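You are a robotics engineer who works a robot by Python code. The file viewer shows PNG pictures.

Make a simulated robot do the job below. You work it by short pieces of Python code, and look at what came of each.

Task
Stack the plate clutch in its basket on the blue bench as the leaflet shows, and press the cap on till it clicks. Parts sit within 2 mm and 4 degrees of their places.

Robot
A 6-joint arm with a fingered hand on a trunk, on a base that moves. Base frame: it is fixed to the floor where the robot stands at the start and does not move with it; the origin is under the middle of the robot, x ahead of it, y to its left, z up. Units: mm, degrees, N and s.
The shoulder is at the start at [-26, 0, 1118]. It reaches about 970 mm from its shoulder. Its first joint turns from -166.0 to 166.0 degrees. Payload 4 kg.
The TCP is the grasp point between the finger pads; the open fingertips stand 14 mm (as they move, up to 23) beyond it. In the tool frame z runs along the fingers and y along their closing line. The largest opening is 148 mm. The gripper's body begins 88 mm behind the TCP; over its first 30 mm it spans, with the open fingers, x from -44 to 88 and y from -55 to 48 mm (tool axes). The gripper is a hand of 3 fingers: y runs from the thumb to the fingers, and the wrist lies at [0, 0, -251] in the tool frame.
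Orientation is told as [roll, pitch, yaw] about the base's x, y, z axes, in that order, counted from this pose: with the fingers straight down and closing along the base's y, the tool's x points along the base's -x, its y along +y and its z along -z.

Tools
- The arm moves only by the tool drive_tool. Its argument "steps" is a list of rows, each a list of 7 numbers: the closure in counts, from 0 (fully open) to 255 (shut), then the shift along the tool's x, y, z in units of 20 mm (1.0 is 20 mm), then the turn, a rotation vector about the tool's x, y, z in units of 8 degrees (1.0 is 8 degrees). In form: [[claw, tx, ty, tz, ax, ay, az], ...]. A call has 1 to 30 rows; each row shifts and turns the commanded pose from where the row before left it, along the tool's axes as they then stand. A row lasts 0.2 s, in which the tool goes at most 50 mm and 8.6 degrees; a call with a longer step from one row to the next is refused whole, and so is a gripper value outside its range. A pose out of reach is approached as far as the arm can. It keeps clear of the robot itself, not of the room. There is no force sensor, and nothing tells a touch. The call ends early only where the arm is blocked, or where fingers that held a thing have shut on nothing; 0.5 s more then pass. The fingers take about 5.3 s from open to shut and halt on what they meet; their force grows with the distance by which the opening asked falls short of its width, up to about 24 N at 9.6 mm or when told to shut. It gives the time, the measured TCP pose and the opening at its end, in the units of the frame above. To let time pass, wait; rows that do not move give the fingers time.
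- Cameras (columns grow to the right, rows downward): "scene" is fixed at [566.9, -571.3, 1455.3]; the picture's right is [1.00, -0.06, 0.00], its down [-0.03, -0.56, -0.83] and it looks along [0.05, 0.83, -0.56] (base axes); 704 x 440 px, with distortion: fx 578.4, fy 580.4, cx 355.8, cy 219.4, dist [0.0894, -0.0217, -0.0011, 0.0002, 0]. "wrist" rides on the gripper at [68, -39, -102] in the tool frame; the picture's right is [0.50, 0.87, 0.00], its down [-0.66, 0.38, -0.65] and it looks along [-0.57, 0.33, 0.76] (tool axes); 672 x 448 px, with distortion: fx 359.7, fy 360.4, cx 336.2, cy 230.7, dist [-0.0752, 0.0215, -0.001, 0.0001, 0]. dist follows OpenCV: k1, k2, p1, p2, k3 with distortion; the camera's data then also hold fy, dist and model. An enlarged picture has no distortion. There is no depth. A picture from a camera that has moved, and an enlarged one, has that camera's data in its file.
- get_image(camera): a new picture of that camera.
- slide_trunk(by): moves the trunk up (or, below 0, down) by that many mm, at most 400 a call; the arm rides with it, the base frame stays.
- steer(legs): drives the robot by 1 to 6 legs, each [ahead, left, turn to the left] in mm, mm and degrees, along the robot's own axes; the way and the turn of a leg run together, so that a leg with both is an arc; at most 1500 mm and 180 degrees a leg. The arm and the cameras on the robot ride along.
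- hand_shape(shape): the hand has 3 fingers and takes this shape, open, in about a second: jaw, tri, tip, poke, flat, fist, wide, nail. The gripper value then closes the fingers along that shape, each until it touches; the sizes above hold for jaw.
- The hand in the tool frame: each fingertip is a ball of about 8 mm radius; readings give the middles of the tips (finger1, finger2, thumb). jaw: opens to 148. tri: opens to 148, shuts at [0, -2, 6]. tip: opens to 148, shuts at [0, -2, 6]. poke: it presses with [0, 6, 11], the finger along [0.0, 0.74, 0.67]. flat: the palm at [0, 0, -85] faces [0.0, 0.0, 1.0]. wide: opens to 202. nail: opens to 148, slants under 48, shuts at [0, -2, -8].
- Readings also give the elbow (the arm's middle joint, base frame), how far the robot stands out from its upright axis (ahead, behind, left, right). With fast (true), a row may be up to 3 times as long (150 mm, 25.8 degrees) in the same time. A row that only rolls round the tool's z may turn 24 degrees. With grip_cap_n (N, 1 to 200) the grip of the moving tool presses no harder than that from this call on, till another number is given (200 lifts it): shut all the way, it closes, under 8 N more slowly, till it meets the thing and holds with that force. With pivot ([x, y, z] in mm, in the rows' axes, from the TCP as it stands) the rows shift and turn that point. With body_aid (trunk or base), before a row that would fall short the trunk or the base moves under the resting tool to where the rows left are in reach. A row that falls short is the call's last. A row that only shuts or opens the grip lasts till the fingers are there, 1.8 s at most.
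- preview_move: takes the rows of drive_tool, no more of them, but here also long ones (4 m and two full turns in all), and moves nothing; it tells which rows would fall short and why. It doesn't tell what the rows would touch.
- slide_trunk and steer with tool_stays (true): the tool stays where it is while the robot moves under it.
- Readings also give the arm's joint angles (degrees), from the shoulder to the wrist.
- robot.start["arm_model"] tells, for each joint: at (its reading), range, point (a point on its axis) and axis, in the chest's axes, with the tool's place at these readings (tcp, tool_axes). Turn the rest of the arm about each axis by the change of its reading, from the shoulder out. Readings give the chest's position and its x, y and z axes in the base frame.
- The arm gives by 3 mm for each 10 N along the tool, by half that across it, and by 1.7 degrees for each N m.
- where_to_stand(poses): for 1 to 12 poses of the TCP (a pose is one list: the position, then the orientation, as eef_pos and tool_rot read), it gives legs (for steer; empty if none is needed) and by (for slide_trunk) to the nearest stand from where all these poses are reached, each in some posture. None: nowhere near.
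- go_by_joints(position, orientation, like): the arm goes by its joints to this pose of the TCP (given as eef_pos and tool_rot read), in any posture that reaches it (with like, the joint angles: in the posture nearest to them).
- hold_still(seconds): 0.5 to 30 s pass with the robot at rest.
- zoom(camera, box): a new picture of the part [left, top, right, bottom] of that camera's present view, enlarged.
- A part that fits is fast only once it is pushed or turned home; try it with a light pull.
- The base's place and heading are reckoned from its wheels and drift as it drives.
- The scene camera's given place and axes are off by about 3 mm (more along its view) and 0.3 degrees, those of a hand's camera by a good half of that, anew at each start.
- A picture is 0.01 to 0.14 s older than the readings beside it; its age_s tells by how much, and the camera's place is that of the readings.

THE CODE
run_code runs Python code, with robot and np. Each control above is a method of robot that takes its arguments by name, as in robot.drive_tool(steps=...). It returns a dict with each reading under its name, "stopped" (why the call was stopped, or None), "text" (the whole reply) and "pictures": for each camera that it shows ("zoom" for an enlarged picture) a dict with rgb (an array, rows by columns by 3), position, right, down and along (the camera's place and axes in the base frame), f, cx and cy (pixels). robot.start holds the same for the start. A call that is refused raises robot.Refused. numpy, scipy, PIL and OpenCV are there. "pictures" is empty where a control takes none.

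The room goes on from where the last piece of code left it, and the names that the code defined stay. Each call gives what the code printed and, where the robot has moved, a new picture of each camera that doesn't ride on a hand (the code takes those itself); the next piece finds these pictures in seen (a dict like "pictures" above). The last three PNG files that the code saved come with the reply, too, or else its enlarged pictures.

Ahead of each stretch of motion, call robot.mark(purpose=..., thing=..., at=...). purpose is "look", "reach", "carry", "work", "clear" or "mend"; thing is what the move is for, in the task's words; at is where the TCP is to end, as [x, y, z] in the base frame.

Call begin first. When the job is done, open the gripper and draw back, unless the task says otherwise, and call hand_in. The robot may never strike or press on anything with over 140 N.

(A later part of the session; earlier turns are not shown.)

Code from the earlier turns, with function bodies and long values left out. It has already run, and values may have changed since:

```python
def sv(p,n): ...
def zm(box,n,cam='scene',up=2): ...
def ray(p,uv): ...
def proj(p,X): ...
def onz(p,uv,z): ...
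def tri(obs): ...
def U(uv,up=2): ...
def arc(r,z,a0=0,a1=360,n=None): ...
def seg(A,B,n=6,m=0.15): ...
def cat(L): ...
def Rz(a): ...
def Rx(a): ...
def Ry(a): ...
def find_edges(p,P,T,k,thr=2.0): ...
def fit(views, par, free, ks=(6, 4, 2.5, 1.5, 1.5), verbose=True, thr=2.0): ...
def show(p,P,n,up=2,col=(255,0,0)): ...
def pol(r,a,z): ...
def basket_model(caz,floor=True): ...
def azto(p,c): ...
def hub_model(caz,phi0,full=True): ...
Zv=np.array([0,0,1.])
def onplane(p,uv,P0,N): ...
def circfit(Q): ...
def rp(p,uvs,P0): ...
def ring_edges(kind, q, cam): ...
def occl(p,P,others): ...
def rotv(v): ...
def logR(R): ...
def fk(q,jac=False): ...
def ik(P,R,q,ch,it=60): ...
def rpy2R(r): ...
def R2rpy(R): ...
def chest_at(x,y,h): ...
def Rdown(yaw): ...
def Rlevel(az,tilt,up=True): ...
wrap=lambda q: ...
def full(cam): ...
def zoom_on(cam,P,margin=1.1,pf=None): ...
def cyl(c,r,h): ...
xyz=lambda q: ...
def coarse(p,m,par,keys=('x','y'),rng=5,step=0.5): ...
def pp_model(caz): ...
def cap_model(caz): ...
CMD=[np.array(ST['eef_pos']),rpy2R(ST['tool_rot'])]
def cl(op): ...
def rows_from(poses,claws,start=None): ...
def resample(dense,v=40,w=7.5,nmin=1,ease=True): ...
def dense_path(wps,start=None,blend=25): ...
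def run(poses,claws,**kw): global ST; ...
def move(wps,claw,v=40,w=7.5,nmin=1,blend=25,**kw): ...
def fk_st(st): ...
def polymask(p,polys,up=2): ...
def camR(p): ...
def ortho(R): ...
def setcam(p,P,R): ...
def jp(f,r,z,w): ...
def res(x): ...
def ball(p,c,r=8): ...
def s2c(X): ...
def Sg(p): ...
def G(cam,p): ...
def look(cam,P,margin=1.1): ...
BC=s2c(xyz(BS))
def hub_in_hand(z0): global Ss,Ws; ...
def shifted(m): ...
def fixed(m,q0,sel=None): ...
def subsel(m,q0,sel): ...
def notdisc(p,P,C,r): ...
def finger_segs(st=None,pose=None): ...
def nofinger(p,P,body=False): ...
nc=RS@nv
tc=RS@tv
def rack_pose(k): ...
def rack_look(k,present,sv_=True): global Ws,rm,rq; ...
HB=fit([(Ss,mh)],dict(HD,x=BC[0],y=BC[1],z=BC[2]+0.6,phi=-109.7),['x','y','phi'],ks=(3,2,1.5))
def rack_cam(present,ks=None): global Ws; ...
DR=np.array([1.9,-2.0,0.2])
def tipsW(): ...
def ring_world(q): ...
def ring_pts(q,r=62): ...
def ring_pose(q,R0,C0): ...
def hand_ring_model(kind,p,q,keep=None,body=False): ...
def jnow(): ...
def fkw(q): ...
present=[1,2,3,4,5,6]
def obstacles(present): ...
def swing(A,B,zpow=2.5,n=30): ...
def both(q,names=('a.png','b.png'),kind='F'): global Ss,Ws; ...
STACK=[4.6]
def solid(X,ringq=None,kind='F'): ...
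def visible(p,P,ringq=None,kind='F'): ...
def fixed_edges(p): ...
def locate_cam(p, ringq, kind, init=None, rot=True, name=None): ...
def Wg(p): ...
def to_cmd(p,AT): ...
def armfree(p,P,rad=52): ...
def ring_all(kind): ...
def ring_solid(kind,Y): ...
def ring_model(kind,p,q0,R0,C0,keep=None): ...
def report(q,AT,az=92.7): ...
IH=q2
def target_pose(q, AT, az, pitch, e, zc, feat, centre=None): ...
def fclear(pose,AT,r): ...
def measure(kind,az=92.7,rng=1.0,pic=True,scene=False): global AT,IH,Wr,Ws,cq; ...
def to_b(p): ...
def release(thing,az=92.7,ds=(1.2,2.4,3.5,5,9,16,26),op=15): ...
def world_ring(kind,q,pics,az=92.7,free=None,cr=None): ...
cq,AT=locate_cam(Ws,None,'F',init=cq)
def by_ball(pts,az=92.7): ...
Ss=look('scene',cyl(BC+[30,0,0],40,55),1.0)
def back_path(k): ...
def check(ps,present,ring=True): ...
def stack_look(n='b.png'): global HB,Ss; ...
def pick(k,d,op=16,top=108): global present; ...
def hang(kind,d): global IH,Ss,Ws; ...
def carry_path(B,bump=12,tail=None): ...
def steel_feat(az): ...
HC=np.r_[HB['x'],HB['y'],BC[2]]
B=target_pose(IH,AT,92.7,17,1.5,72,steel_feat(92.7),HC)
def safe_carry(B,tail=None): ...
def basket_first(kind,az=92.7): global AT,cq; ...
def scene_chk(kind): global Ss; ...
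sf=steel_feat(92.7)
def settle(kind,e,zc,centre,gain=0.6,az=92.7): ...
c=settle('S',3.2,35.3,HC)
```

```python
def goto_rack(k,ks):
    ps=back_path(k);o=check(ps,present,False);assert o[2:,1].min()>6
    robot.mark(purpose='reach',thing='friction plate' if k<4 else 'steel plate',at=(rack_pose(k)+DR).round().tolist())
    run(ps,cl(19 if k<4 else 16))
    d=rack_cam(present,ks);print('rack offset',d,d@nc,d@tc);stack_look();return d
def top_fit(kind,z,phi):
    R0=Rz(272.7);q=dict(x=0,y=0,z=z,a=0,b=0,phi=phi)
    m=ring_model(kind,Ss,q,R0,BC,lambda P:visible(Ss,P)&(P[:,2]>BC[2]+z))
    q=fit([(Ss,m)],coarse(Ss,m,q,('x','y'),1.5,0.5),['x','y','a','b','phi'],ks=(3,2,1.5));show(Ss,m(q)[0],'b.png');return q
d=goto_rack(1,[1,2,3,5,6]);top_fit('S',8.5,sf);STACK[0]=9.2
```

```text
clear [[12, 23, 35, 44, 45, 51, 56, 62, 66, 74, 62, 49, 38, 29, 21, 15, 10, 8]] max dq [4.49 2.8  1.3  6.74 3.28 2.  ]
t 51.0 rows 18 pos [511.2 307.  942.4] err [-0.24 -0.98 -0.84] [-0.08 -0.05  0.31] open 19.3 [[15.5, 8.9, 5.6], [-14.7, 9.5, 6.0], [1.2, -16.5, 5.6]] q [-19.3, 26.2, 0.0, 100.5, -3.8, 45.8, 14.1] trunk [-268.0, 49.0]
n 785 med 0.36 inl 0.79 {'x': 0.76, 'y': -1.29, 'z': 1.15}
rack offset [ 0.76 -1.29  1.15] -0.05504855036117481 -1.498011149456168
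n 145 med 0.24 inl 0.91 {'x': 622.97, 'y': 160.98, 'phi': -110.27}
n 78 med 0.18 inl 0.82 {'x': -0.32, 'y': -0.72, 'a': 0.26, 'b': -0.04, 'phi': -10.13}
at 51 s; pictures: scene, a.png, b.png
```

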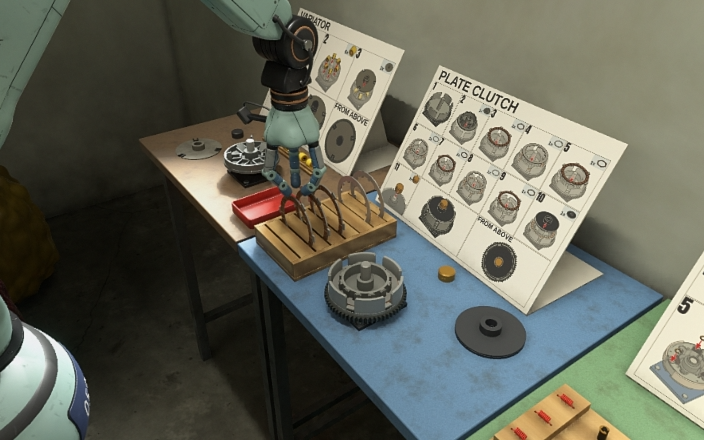

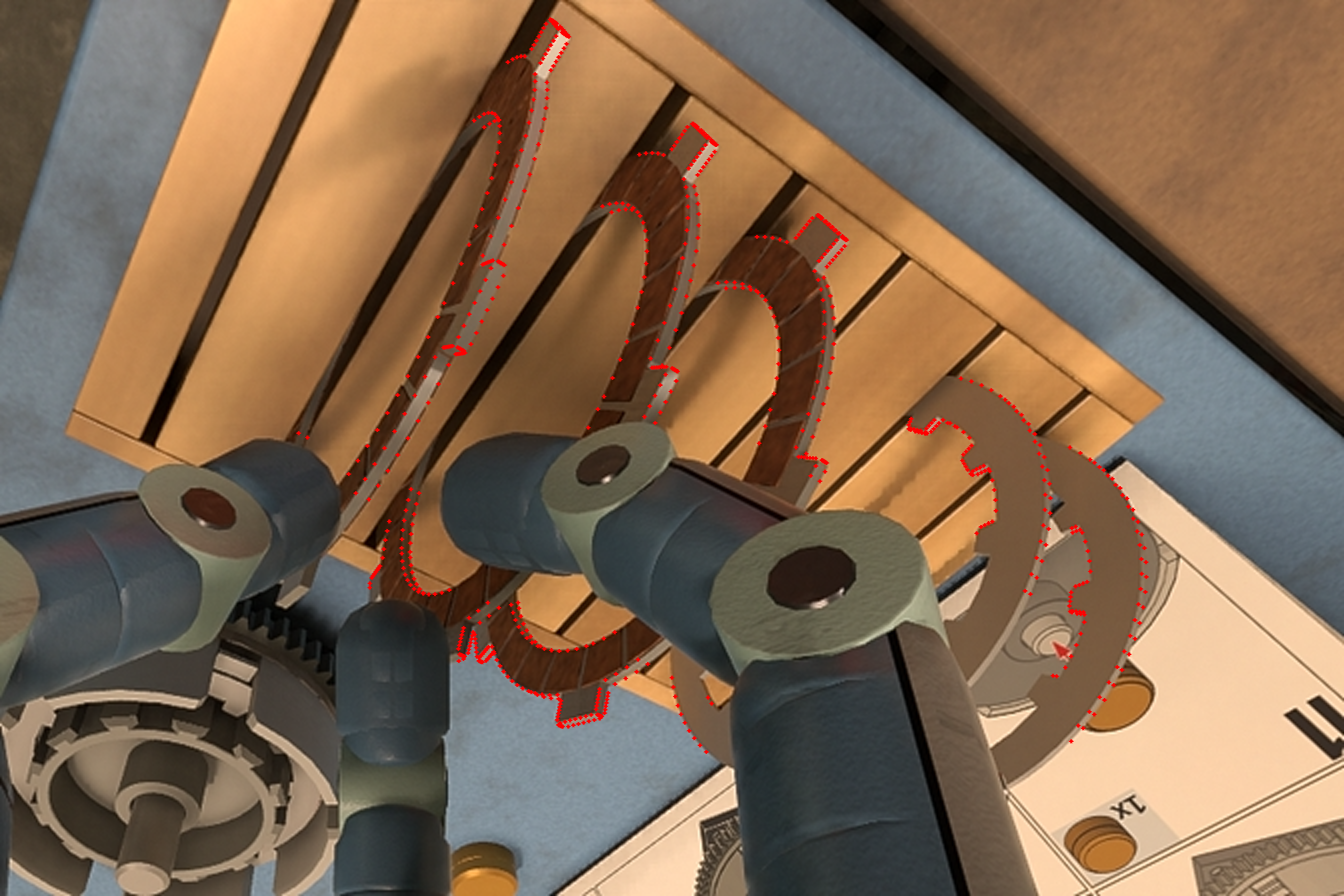

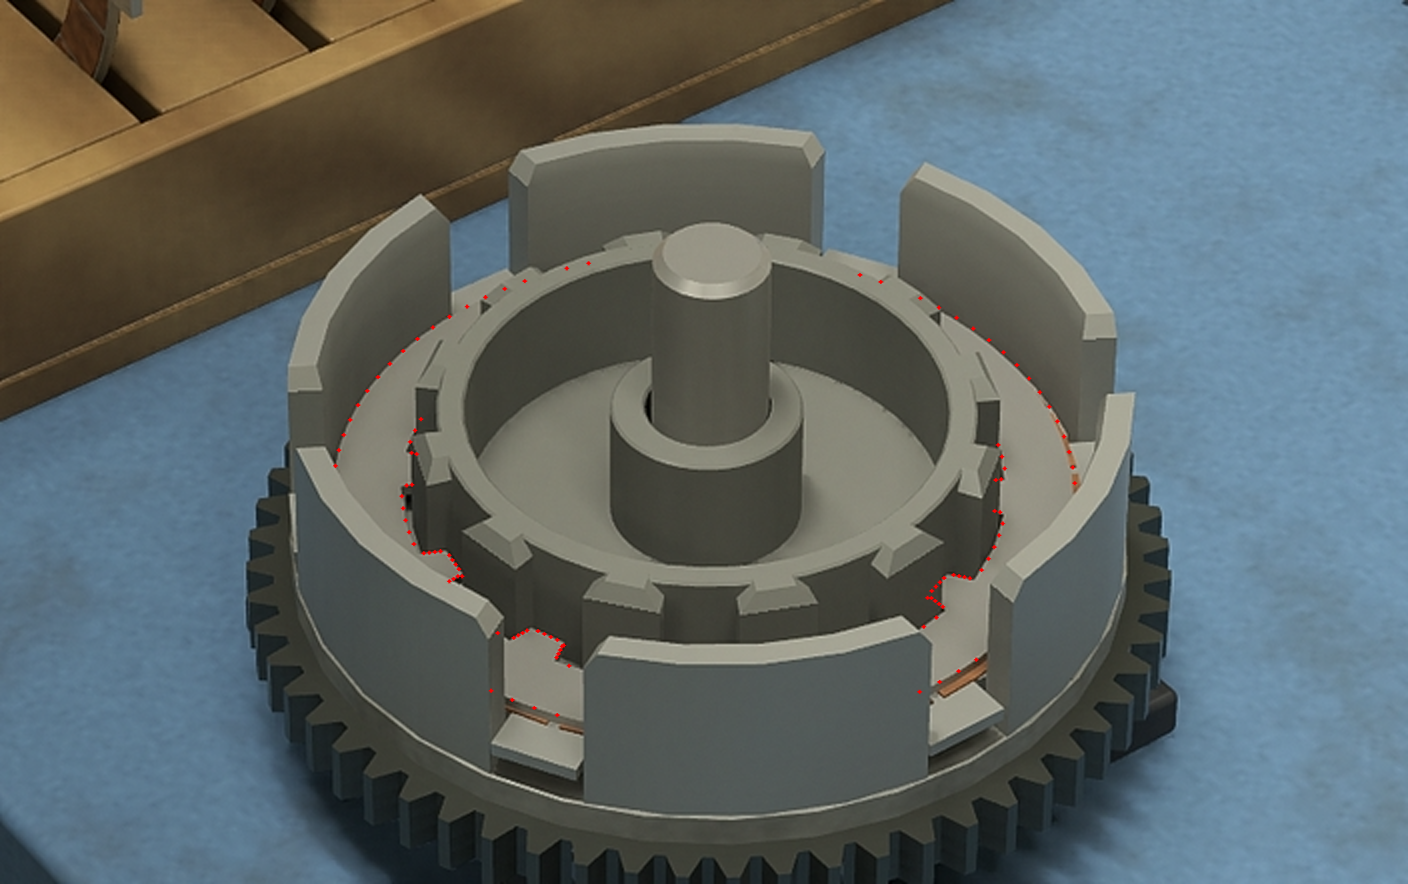

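```python
pick(1,d+Zv*0.3,op=19,top=112);hang('F',d)
IH['b']-=2.6
B=target_pose(IH,AT,92.7,19,2.5,72,30)
run(safe_carry(B),255)
basket_first('F');scene_chk('F')
```

```text
t 53.7 rows 7 pos [510.5 308.7 918.1] err [-0.23 -0.26 -0.39] [ 0.14 -0.03  0.21] open 4.1 [[4.1, 2.3, 4.5], [-4.3, 3.1, 4.2], [0.3, -8.7, 5.1]] q [-19.3, 28.7, 0.0, 101.1, -3.9, 42.8, 14.4] trunk [-268.0, 49.0]
t 55.3 rows 6 pos [ 508.2  307.3 1031.6] err [-2.53 -1.66  1.11] [ 0.19 -0.11  0.21] open 3.7 [[4.8, 4.2, 4.3], [-2.5, 2.5, 4.7], [0.3, -8.7, 5.1]] q [-20.1, 18.8, 0.0, 96.2, -3.3, 57.4, 14.0] trunk [-268.0, 49.0]
n 387 med 0.23 inl 0.87 {'x': 3.33, 'z': 1.19, 'a': 0.35, 'b': -2.75, 'phi': 30.97}
n 300 med 0.44 inl 0.66 {'x': 1.62, 'y': -1.33, 'z': -0.67}
clear [[35, 37, 40, 41, 42, 43, 43, 43, 43, 42, 42, 42, 43, 44, 46, 49, 53, 39, 34], [98, 102, 105, 108, 112, 115, 118, 121, 125, 128, 120, 110, 99, 87, 75, 62, 47, 39, 35]] max dq [4.04 3.37 1.04 5.94 2.33 1.09]
t 59.5 rows 19 pos [625.9 111.6 917. ] err [-0.25 -0.17  2.64] [ 0.11 -0.15  0.32] open 3.7 [[3.4, 2.8, 4.6], [-2.4, 3.0, 3.3], [-0.5, -10.2, 4.5]] q [33.8, 51.6, 0.0, 100.6, 77.6, 85.0, 20.2] trunk [-268.0, 49.0]
n 275 med 0.38 inl 0.77 {'x': 1.46, 'y': 0.09, 'z': -0.81, 'rx': -0.2, 'ry': 0.09, 'rz': -0.35}
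n 310 med 0.26 inl 0.8 {'x': 1.4, 'y': -2.08, 'z': -0.25, 'a': 1.41, 'b': -7.01, 'phi': 31.68}
n 277 med 0.38 inl 0.78 {'x': 1.46, 'y': 0.09, 'z': -0.81, 'rx': -0.2, 'ry': 0.1, 'rz': -0.36}
centre(far,left,z) [ 2.05  2.05 71.84] pitch 20.53 roll 0.96 yaw 3.63
at 60 s; pictures: scene, a.png, b.png
```

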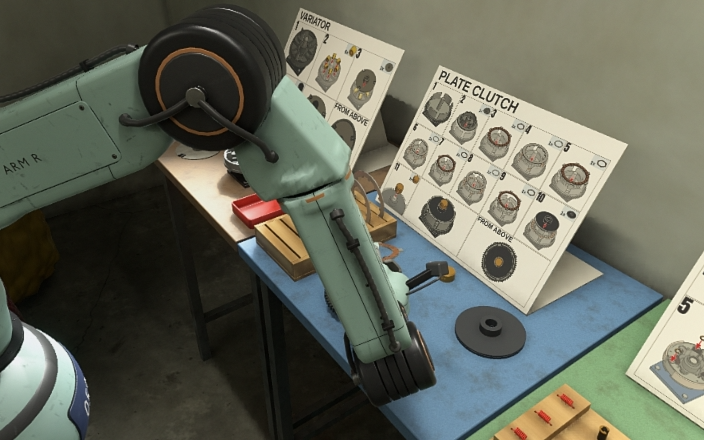

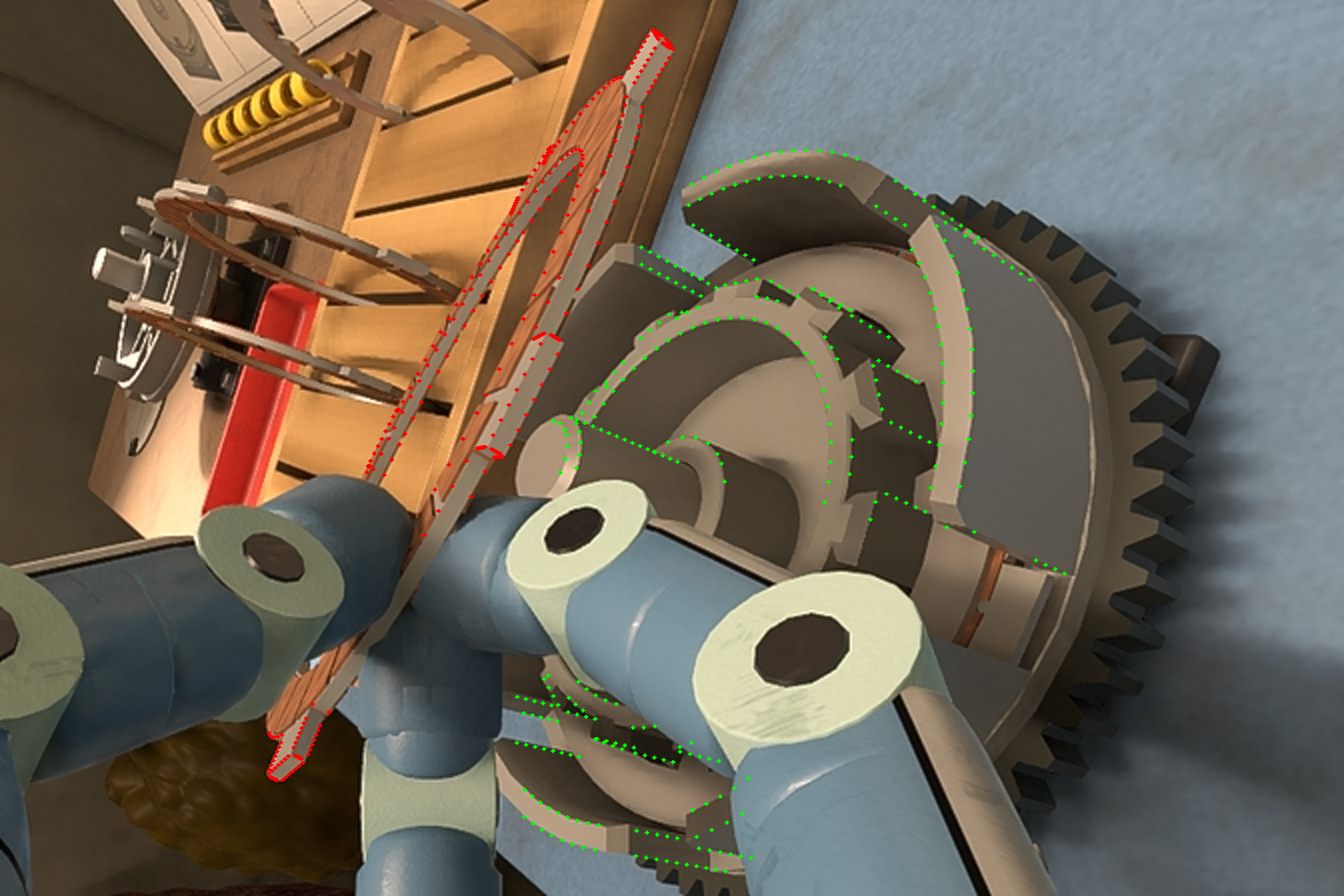

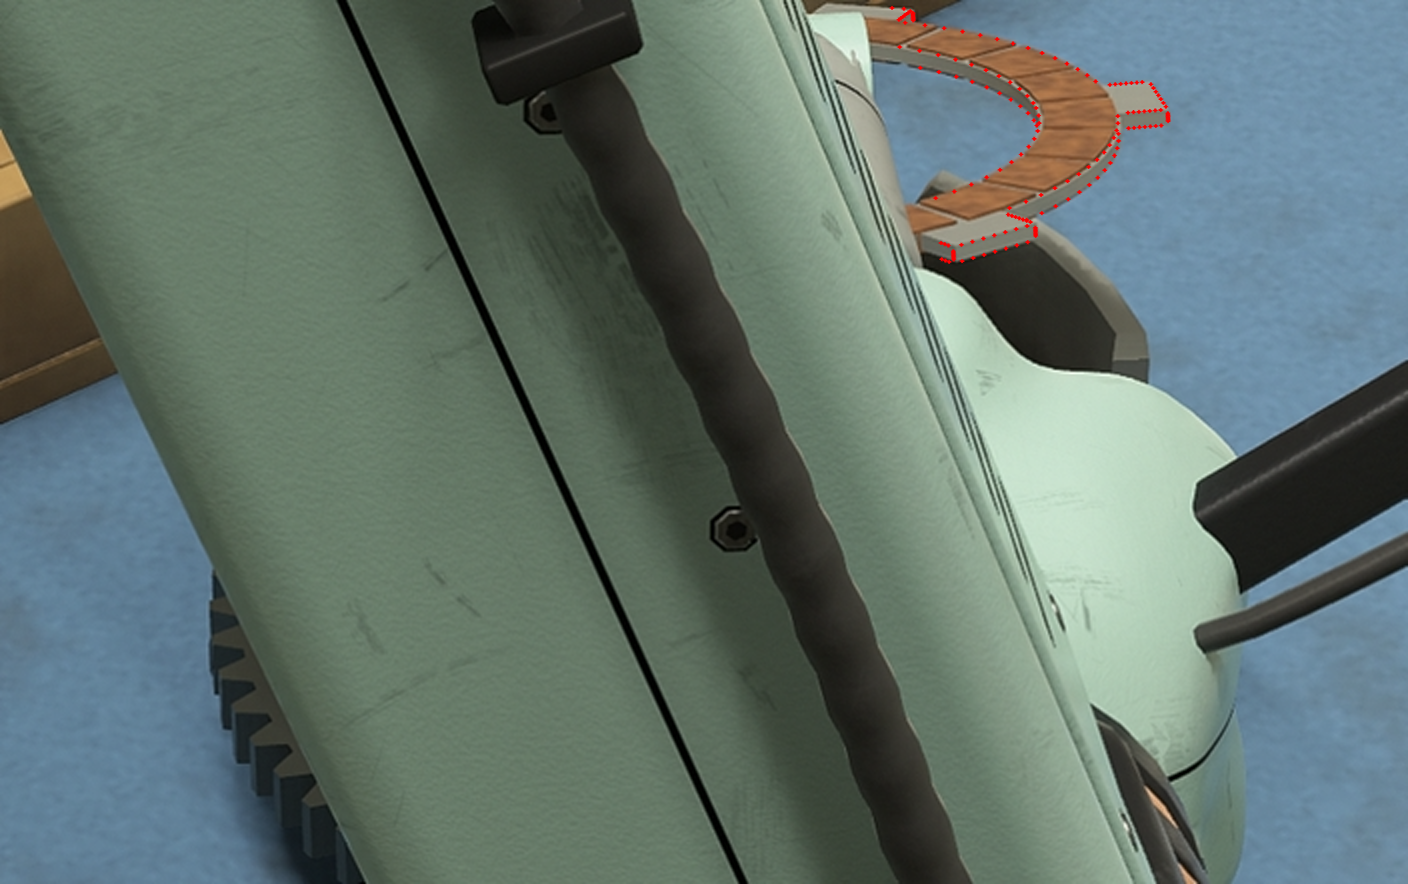

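```python
ATm=(np.eye(3),-np.array([0.55,-0.05,0.6]))
move([target_pose(IH,ATm,92.7,19.3,2.6,60,30),target_pose(IH,ATm,92.7,19.3,2.6,47,30)],255,v=12,blend=6)
measure('F')
```

```text
t 60.6 rows 4 pos [625.2 111.3 890.8] err [-1.5  -0.42  1.17] [ 0.08 -0.02  0.48] open 3.7 [[3.5, 2.7, 3.8], [-2.4, 3.0, 3.3], [-0.5, -10.2, 4.5]] q [33.7, 55.8, 0.0, 98.6, 78.6, 85.6, 18.7] trunk [-268.0, 49.0]
n 294 med 0.22 inl 0.8 {'x': 1.34, 'y': -2.33, 'z': -0.38, 'a': 1.71, 'b': -7.42, 'phi': 31.96}
n 220 med 0.36 inl 0.81 {'x': 1.17, 'y': 0.3, 'z': 0.07, 'rx': -0.08, 'ry': 0.04, 'rz': -0.27}
centre(far,left,z) [ 2.16  0.89 47.05] pitch 19.64 roll 0.42 yaw 3.26
at 61 s; pictures: scene, a.png
```

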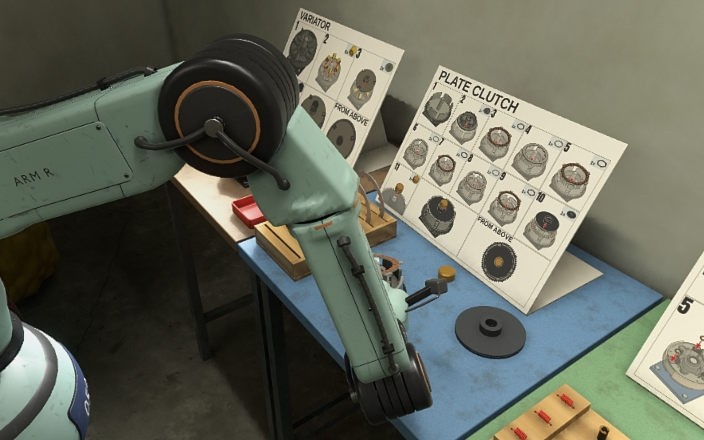

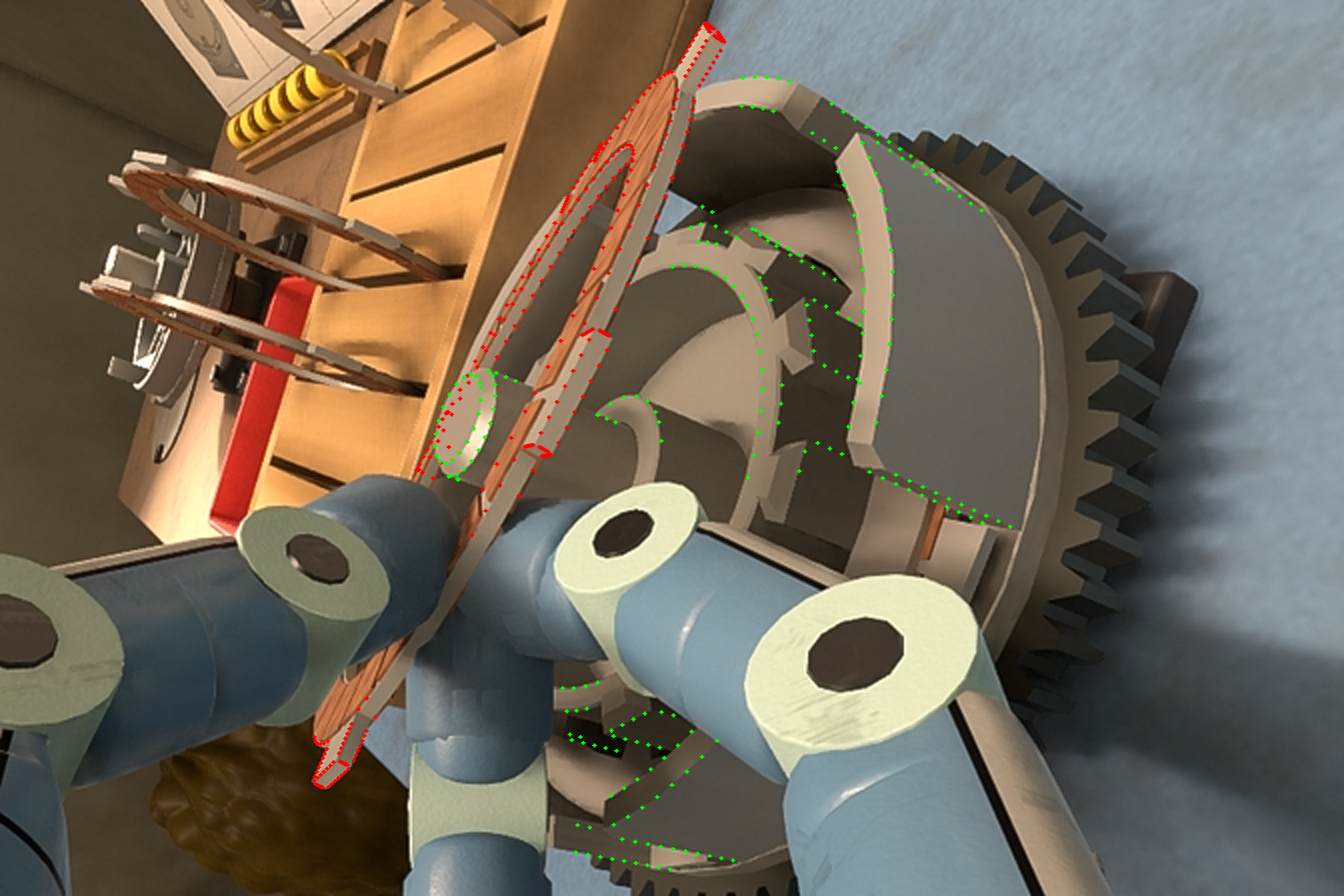

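```python
run([target_pose(IH,AT,92.7,19.5,2.5,z,29.85) for z in (45.5,42,37.8)],255)
measure('F')
```

```text
t 61.6 rows 3 pos [626.7 112.  881. ] err [-0.24 -0.01  0.75] [-0.15 -0.31  0.23] open 3.7 [[3.5, 3.0, 4.5], [-2.4, 3.0, 3.3], [-0.5, -10.2, 4.5]] q [33.6, 56.7, 0.0, 98.7, 79.7, 85.0, 17.7] trunk [-268.0, 49.0]
n 273 med 0.27 inl 0.84 {'x': 1.31, 'y': -2.92, 'z': -0.27, 'a': 1.98, 'b': -7.17, 'phi': 32.68}
n 214 med 0.24 inl 0.88 {'x': 0.74, 'y': 0.23, 'z': -0.23, 'rx': 0.2, 'ry': 0.21, 'rz': -0.12}
centre(far,left,z) [ 2.78  0.15 38.41] pitch 19.55 roll 0.37 yaw 3.1
at 62 s; pictures: scene, a.png
```

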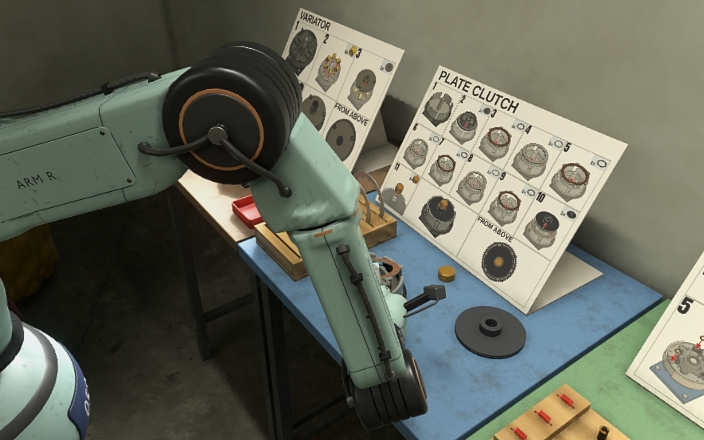

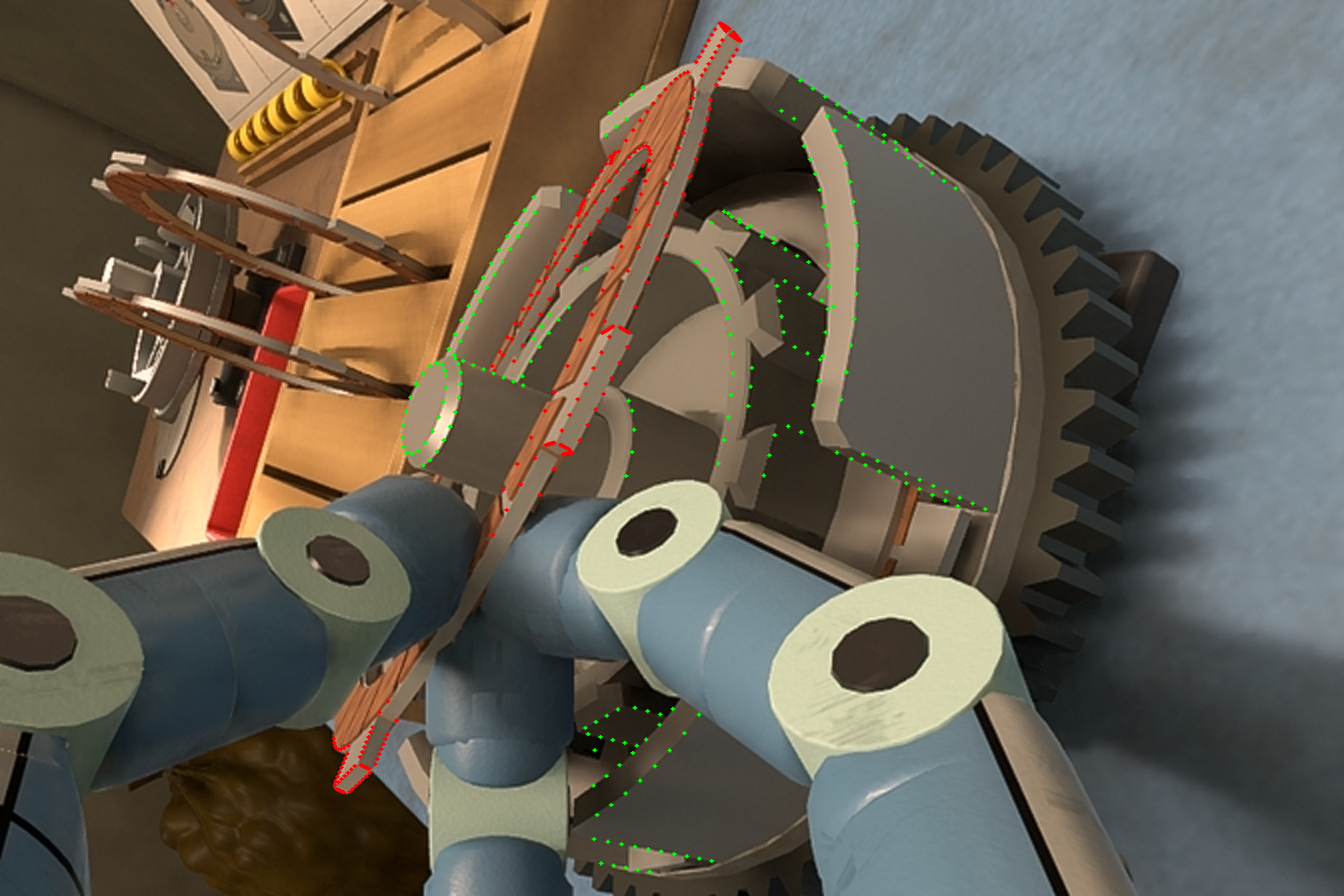

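```python
Ws=release('friction plate',ds=(0.5,1.2,2.2,22,28))
```

```text
t 63.7 rows 5 pos [629.4  83.5 881.6] err [ 1.14 -0.54  1.35] [-0.15 -0.21  0.13] open 15.2 [[12.8, 7.7, 6.2], [-11.5, 7.6, 5.1], [0.1, -15.1, 5.9]] q [36.6, 57.6, 0.0, 97.1, 76.9, 86.4, 18.3] trunk [-268.0, 49.0]
at 64 s; pictures: scene, a.png
```

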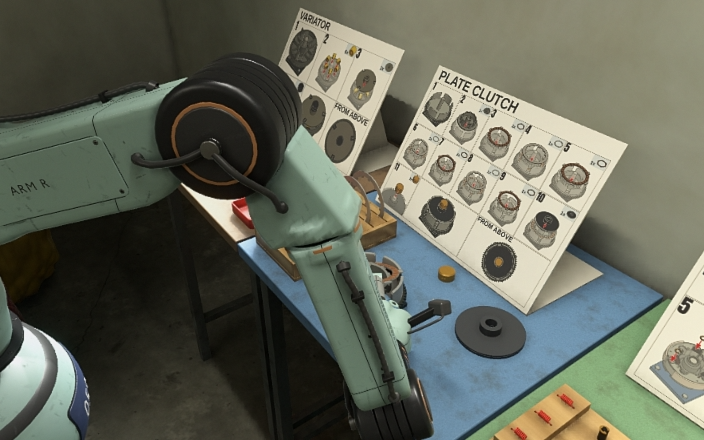

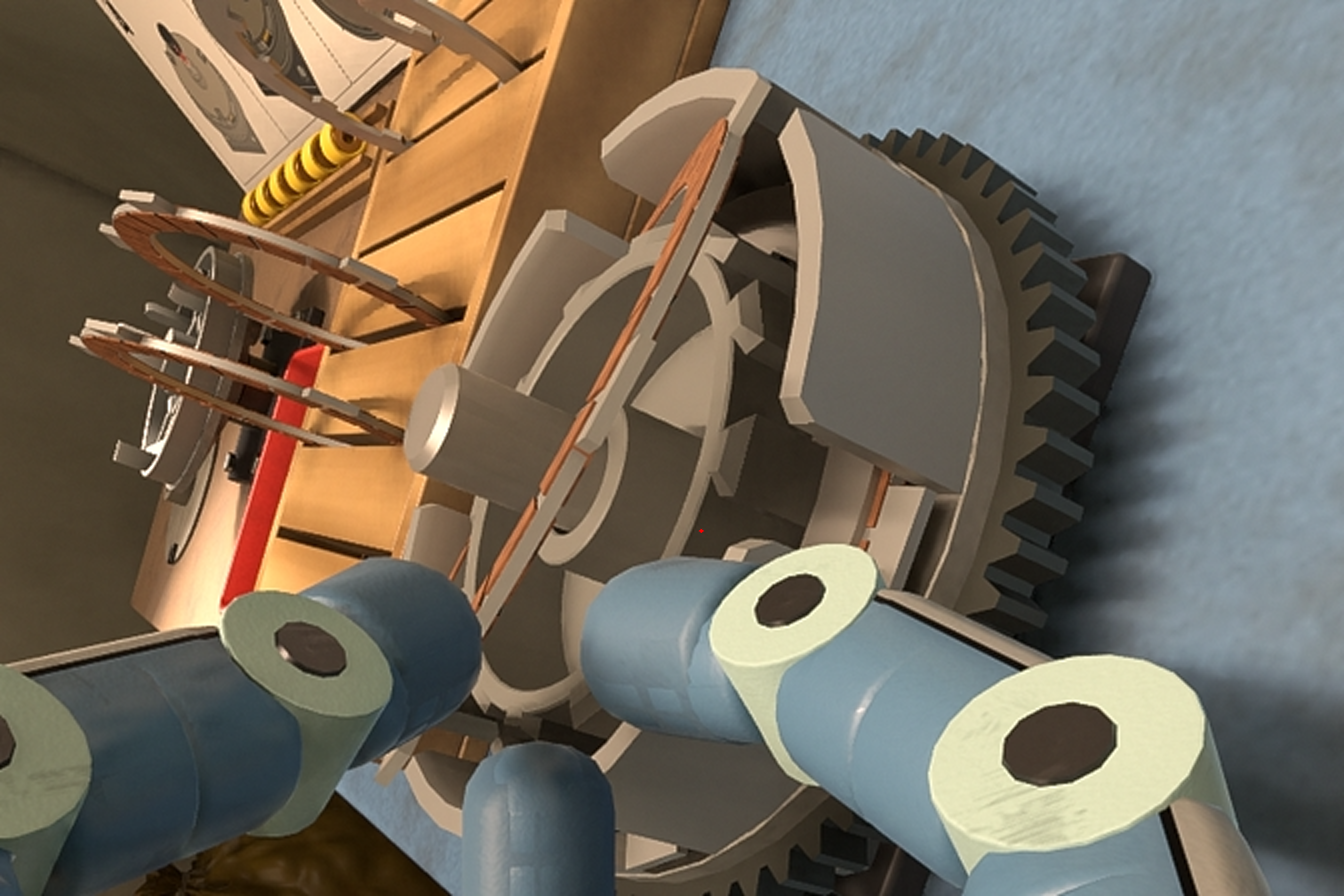

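```python
def tilted():
    global cq,AT,Ss
    cq,AT=locate_cam(Ws,None,'F');Ss=look('scene',cyl(BC+[30,0,0],40,55),1.0)
    return world_ring('F',dict(x=-2.5,y=0,z=30.5,a=0,b=-20,phi=30),[to_b(Ws),Ss],cr=('x','z','b'))
def press_edge(wq):
    th=np.radians(-wq['b']);f=-wq['x']-50*np.cos(th)-3;z=wq['z']+(-wq['x']-f)*np.tan(th)+9.6/np.cos(th);print(f,z)
    ps=by_ball([(-68,z-7),(-58,z+4),(f-2,z+4),(f-1,z-3),(f-3,z-9),(-52,max(45,z-14))])
    assert min(fclear(p,AT,15) for p in ps)>2
    robot.mark(purpose='work',thing='friction plate',at=ps[-1][0].round().tolist())
    run(ps,cl(15));W=look('wrist',cyl(BC,64,40),1.0);show(W,np.array([BC]),'c.png')
wq=tilted();assert -24<wq['b']<-16 and abs(wq['a'])<3
press_edge(wq)
```

```text
n 293 med 0.33 inl 0.8 {'x': 0.18, 'y': 0.58, 'z': 0.8, 'rx': 0.22, 'ry': 0.24, 'rz': -0.04}
n 331 med 0.32 inl 0.79 {'x': -2.3, 'y': -0.56, 'z': 30.93, 'a': -1.07, 'b': -20.78, 'phi': 29.72}
-47.447098383183544 60.080417615807676
t 65.3 rows 6 pos [626.3 105.5 884. ] err [0.69 0.02 0.25] [-0.15 -0.31  0.23] open 15.3 [[12.8, 7.7, 6.2], [-13.2, 7.5, 6.1], [0.1, -15.1, 5.9]] q [34.4, 56.3, 0.0, 98.9, 79.0, 85.4, 17.8] trunk [-268.0, 49.0]
at 65 s; pictures: scene, a.png, b.png, c.png
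```

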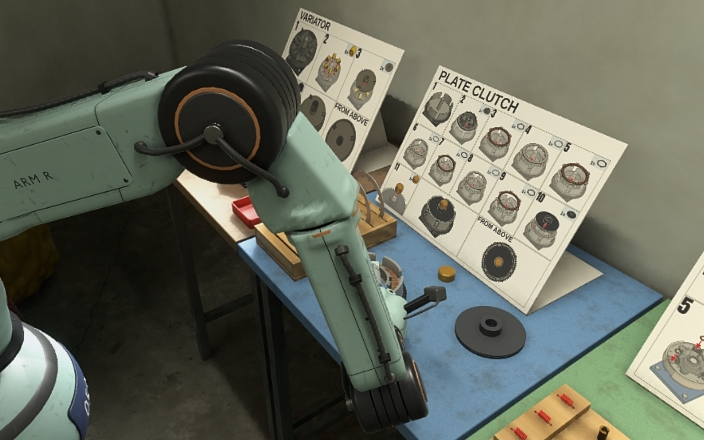

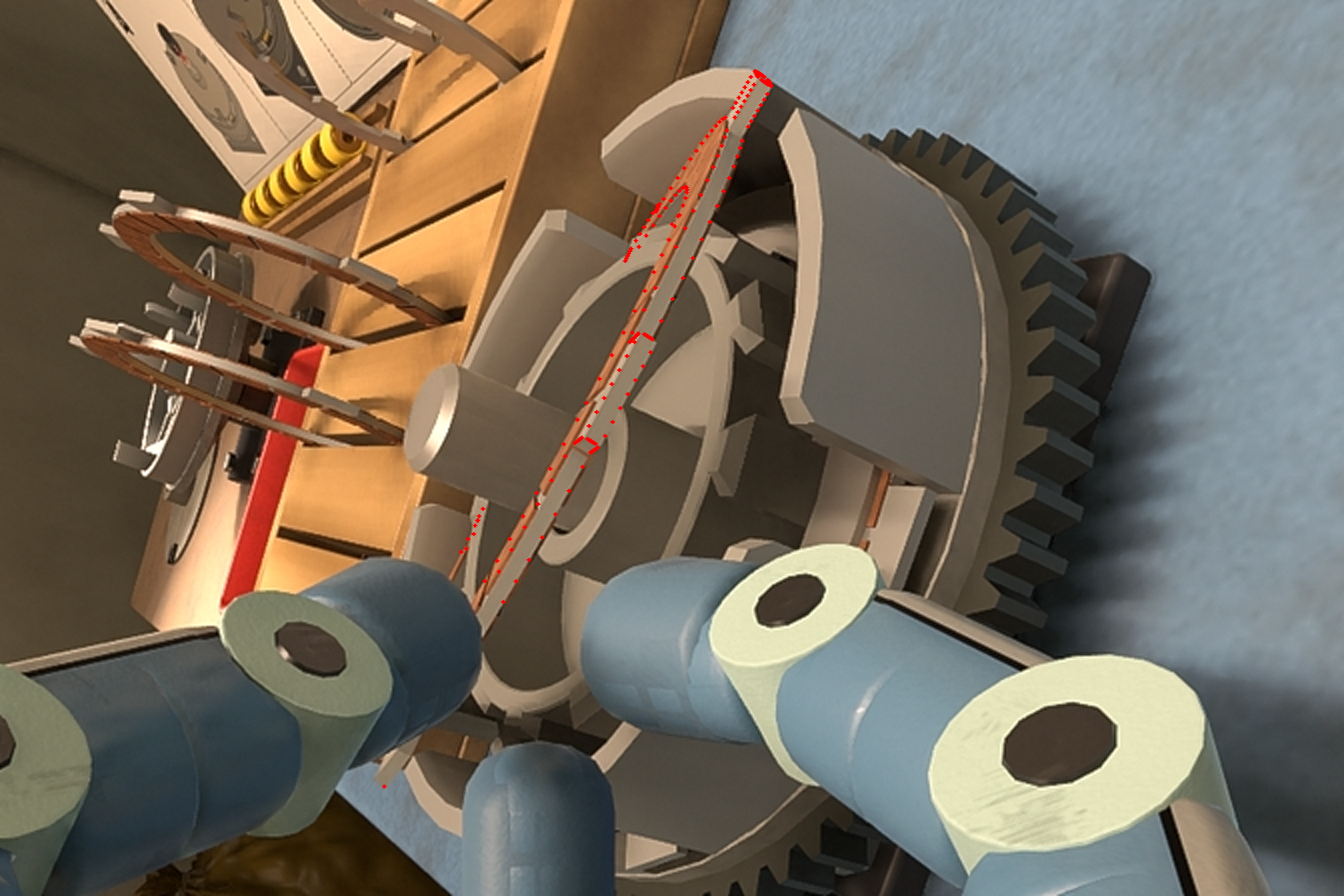

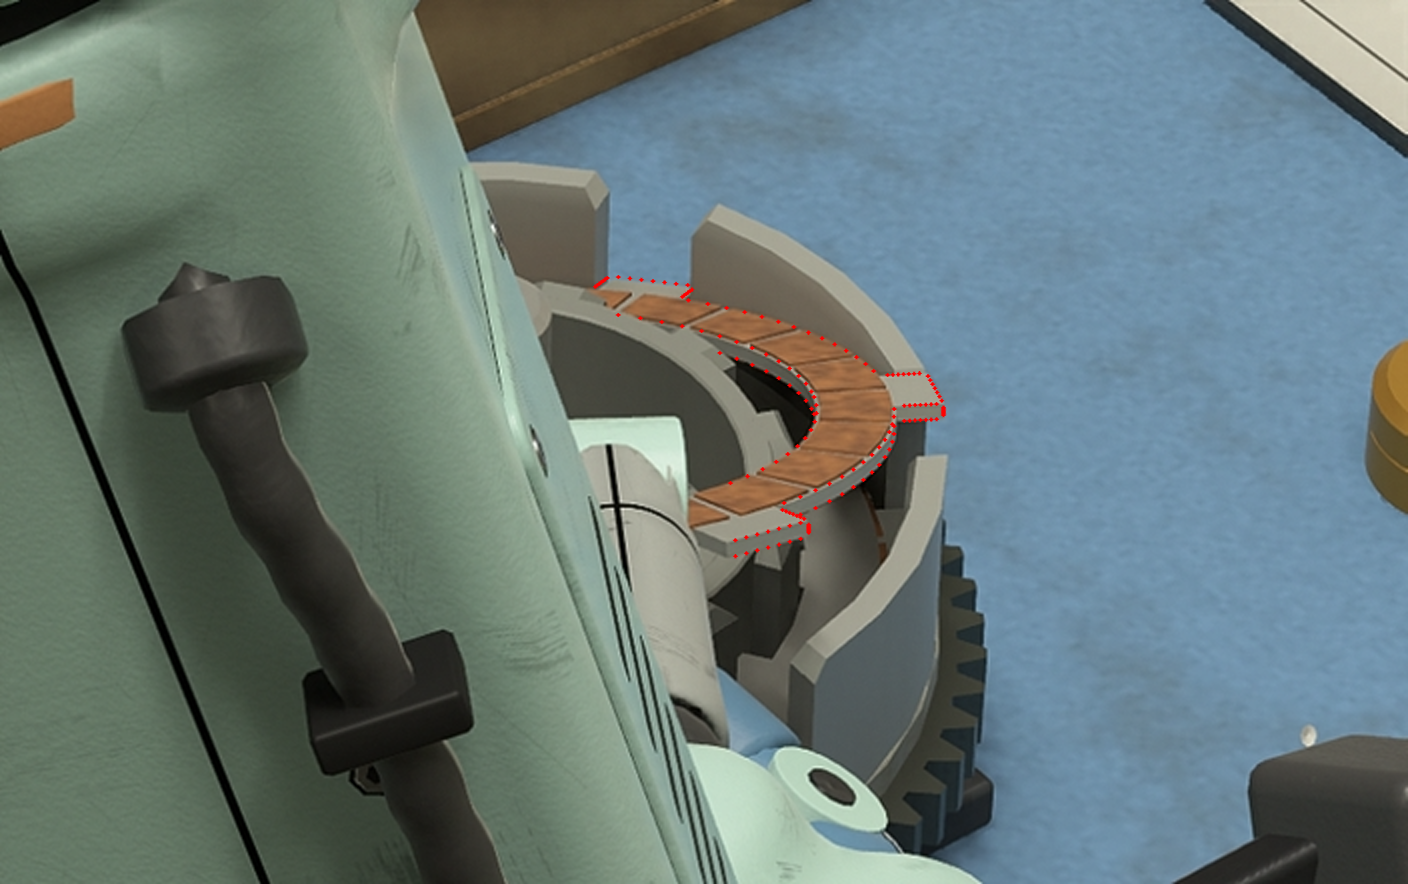

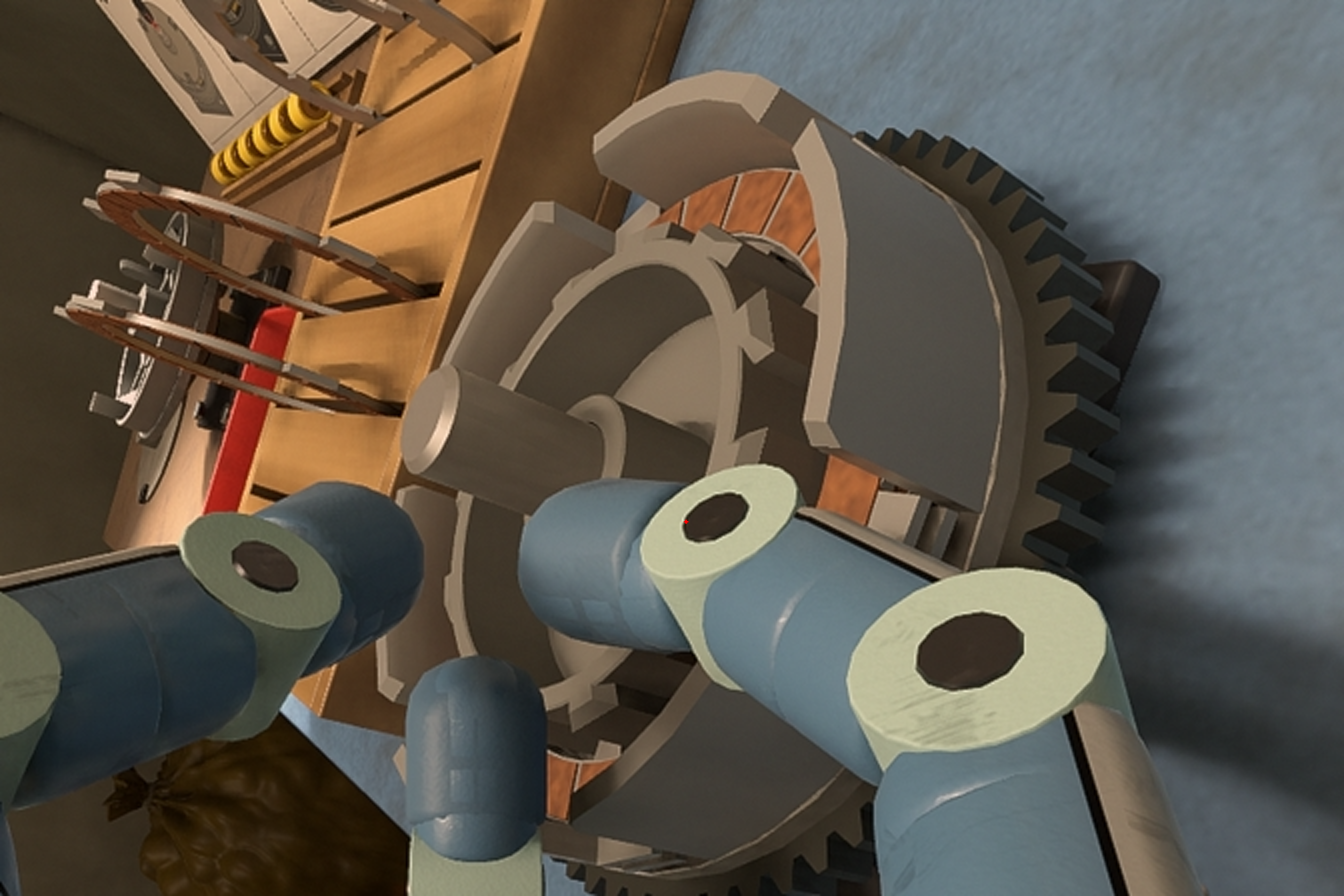

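```python
d=goto_rack(5,[3,5,6]);top_fit('F',10.9,30);STACK[0]=12.2
```

```text
clear [[10, 19, 30, 34, 37, 41, 43, 49, 57, 69, 67, 56, 47, 41, 33, 25, 19, 14, 13]] max dq [3.81 2.32 2.67 5.79 2.14 0.96]
t 69.6 rows 19 pos [617.9 376.8 941. ] err [-1.51 -0.31  0.92] [ 0.13 -0.39  0.31] open 16.7 [[12.8, 7.7, 6.2], [-13.7, 7.8, 6.4], [-0.3, -15.1, 5.7]] q [-17.1, 43.8, 0.0, 66.8, -2.9, 61.4, 10.6] trunk [-268.0, 49.0]
n 458 med 0.42 inl 0.73 {'x': 0.42, 'y': -2.53, 'z': 0.7}
rack offset [ 0.42 -2.53  0.7 ] -1.0104838591429575 -2.3520834041349756
n 147 med 0.22 inl 0.95 {'x': 622.97, 'y': 160.98, 'phi': -110.23}
n 153 med 0.26 inl 0.87 {'x': 0.16, 'y': -0.24, 'a': -0.09, 'b': -0.19, 'phi': 29.98}
at 70 s; pictures: scene, a.png, b.png
```

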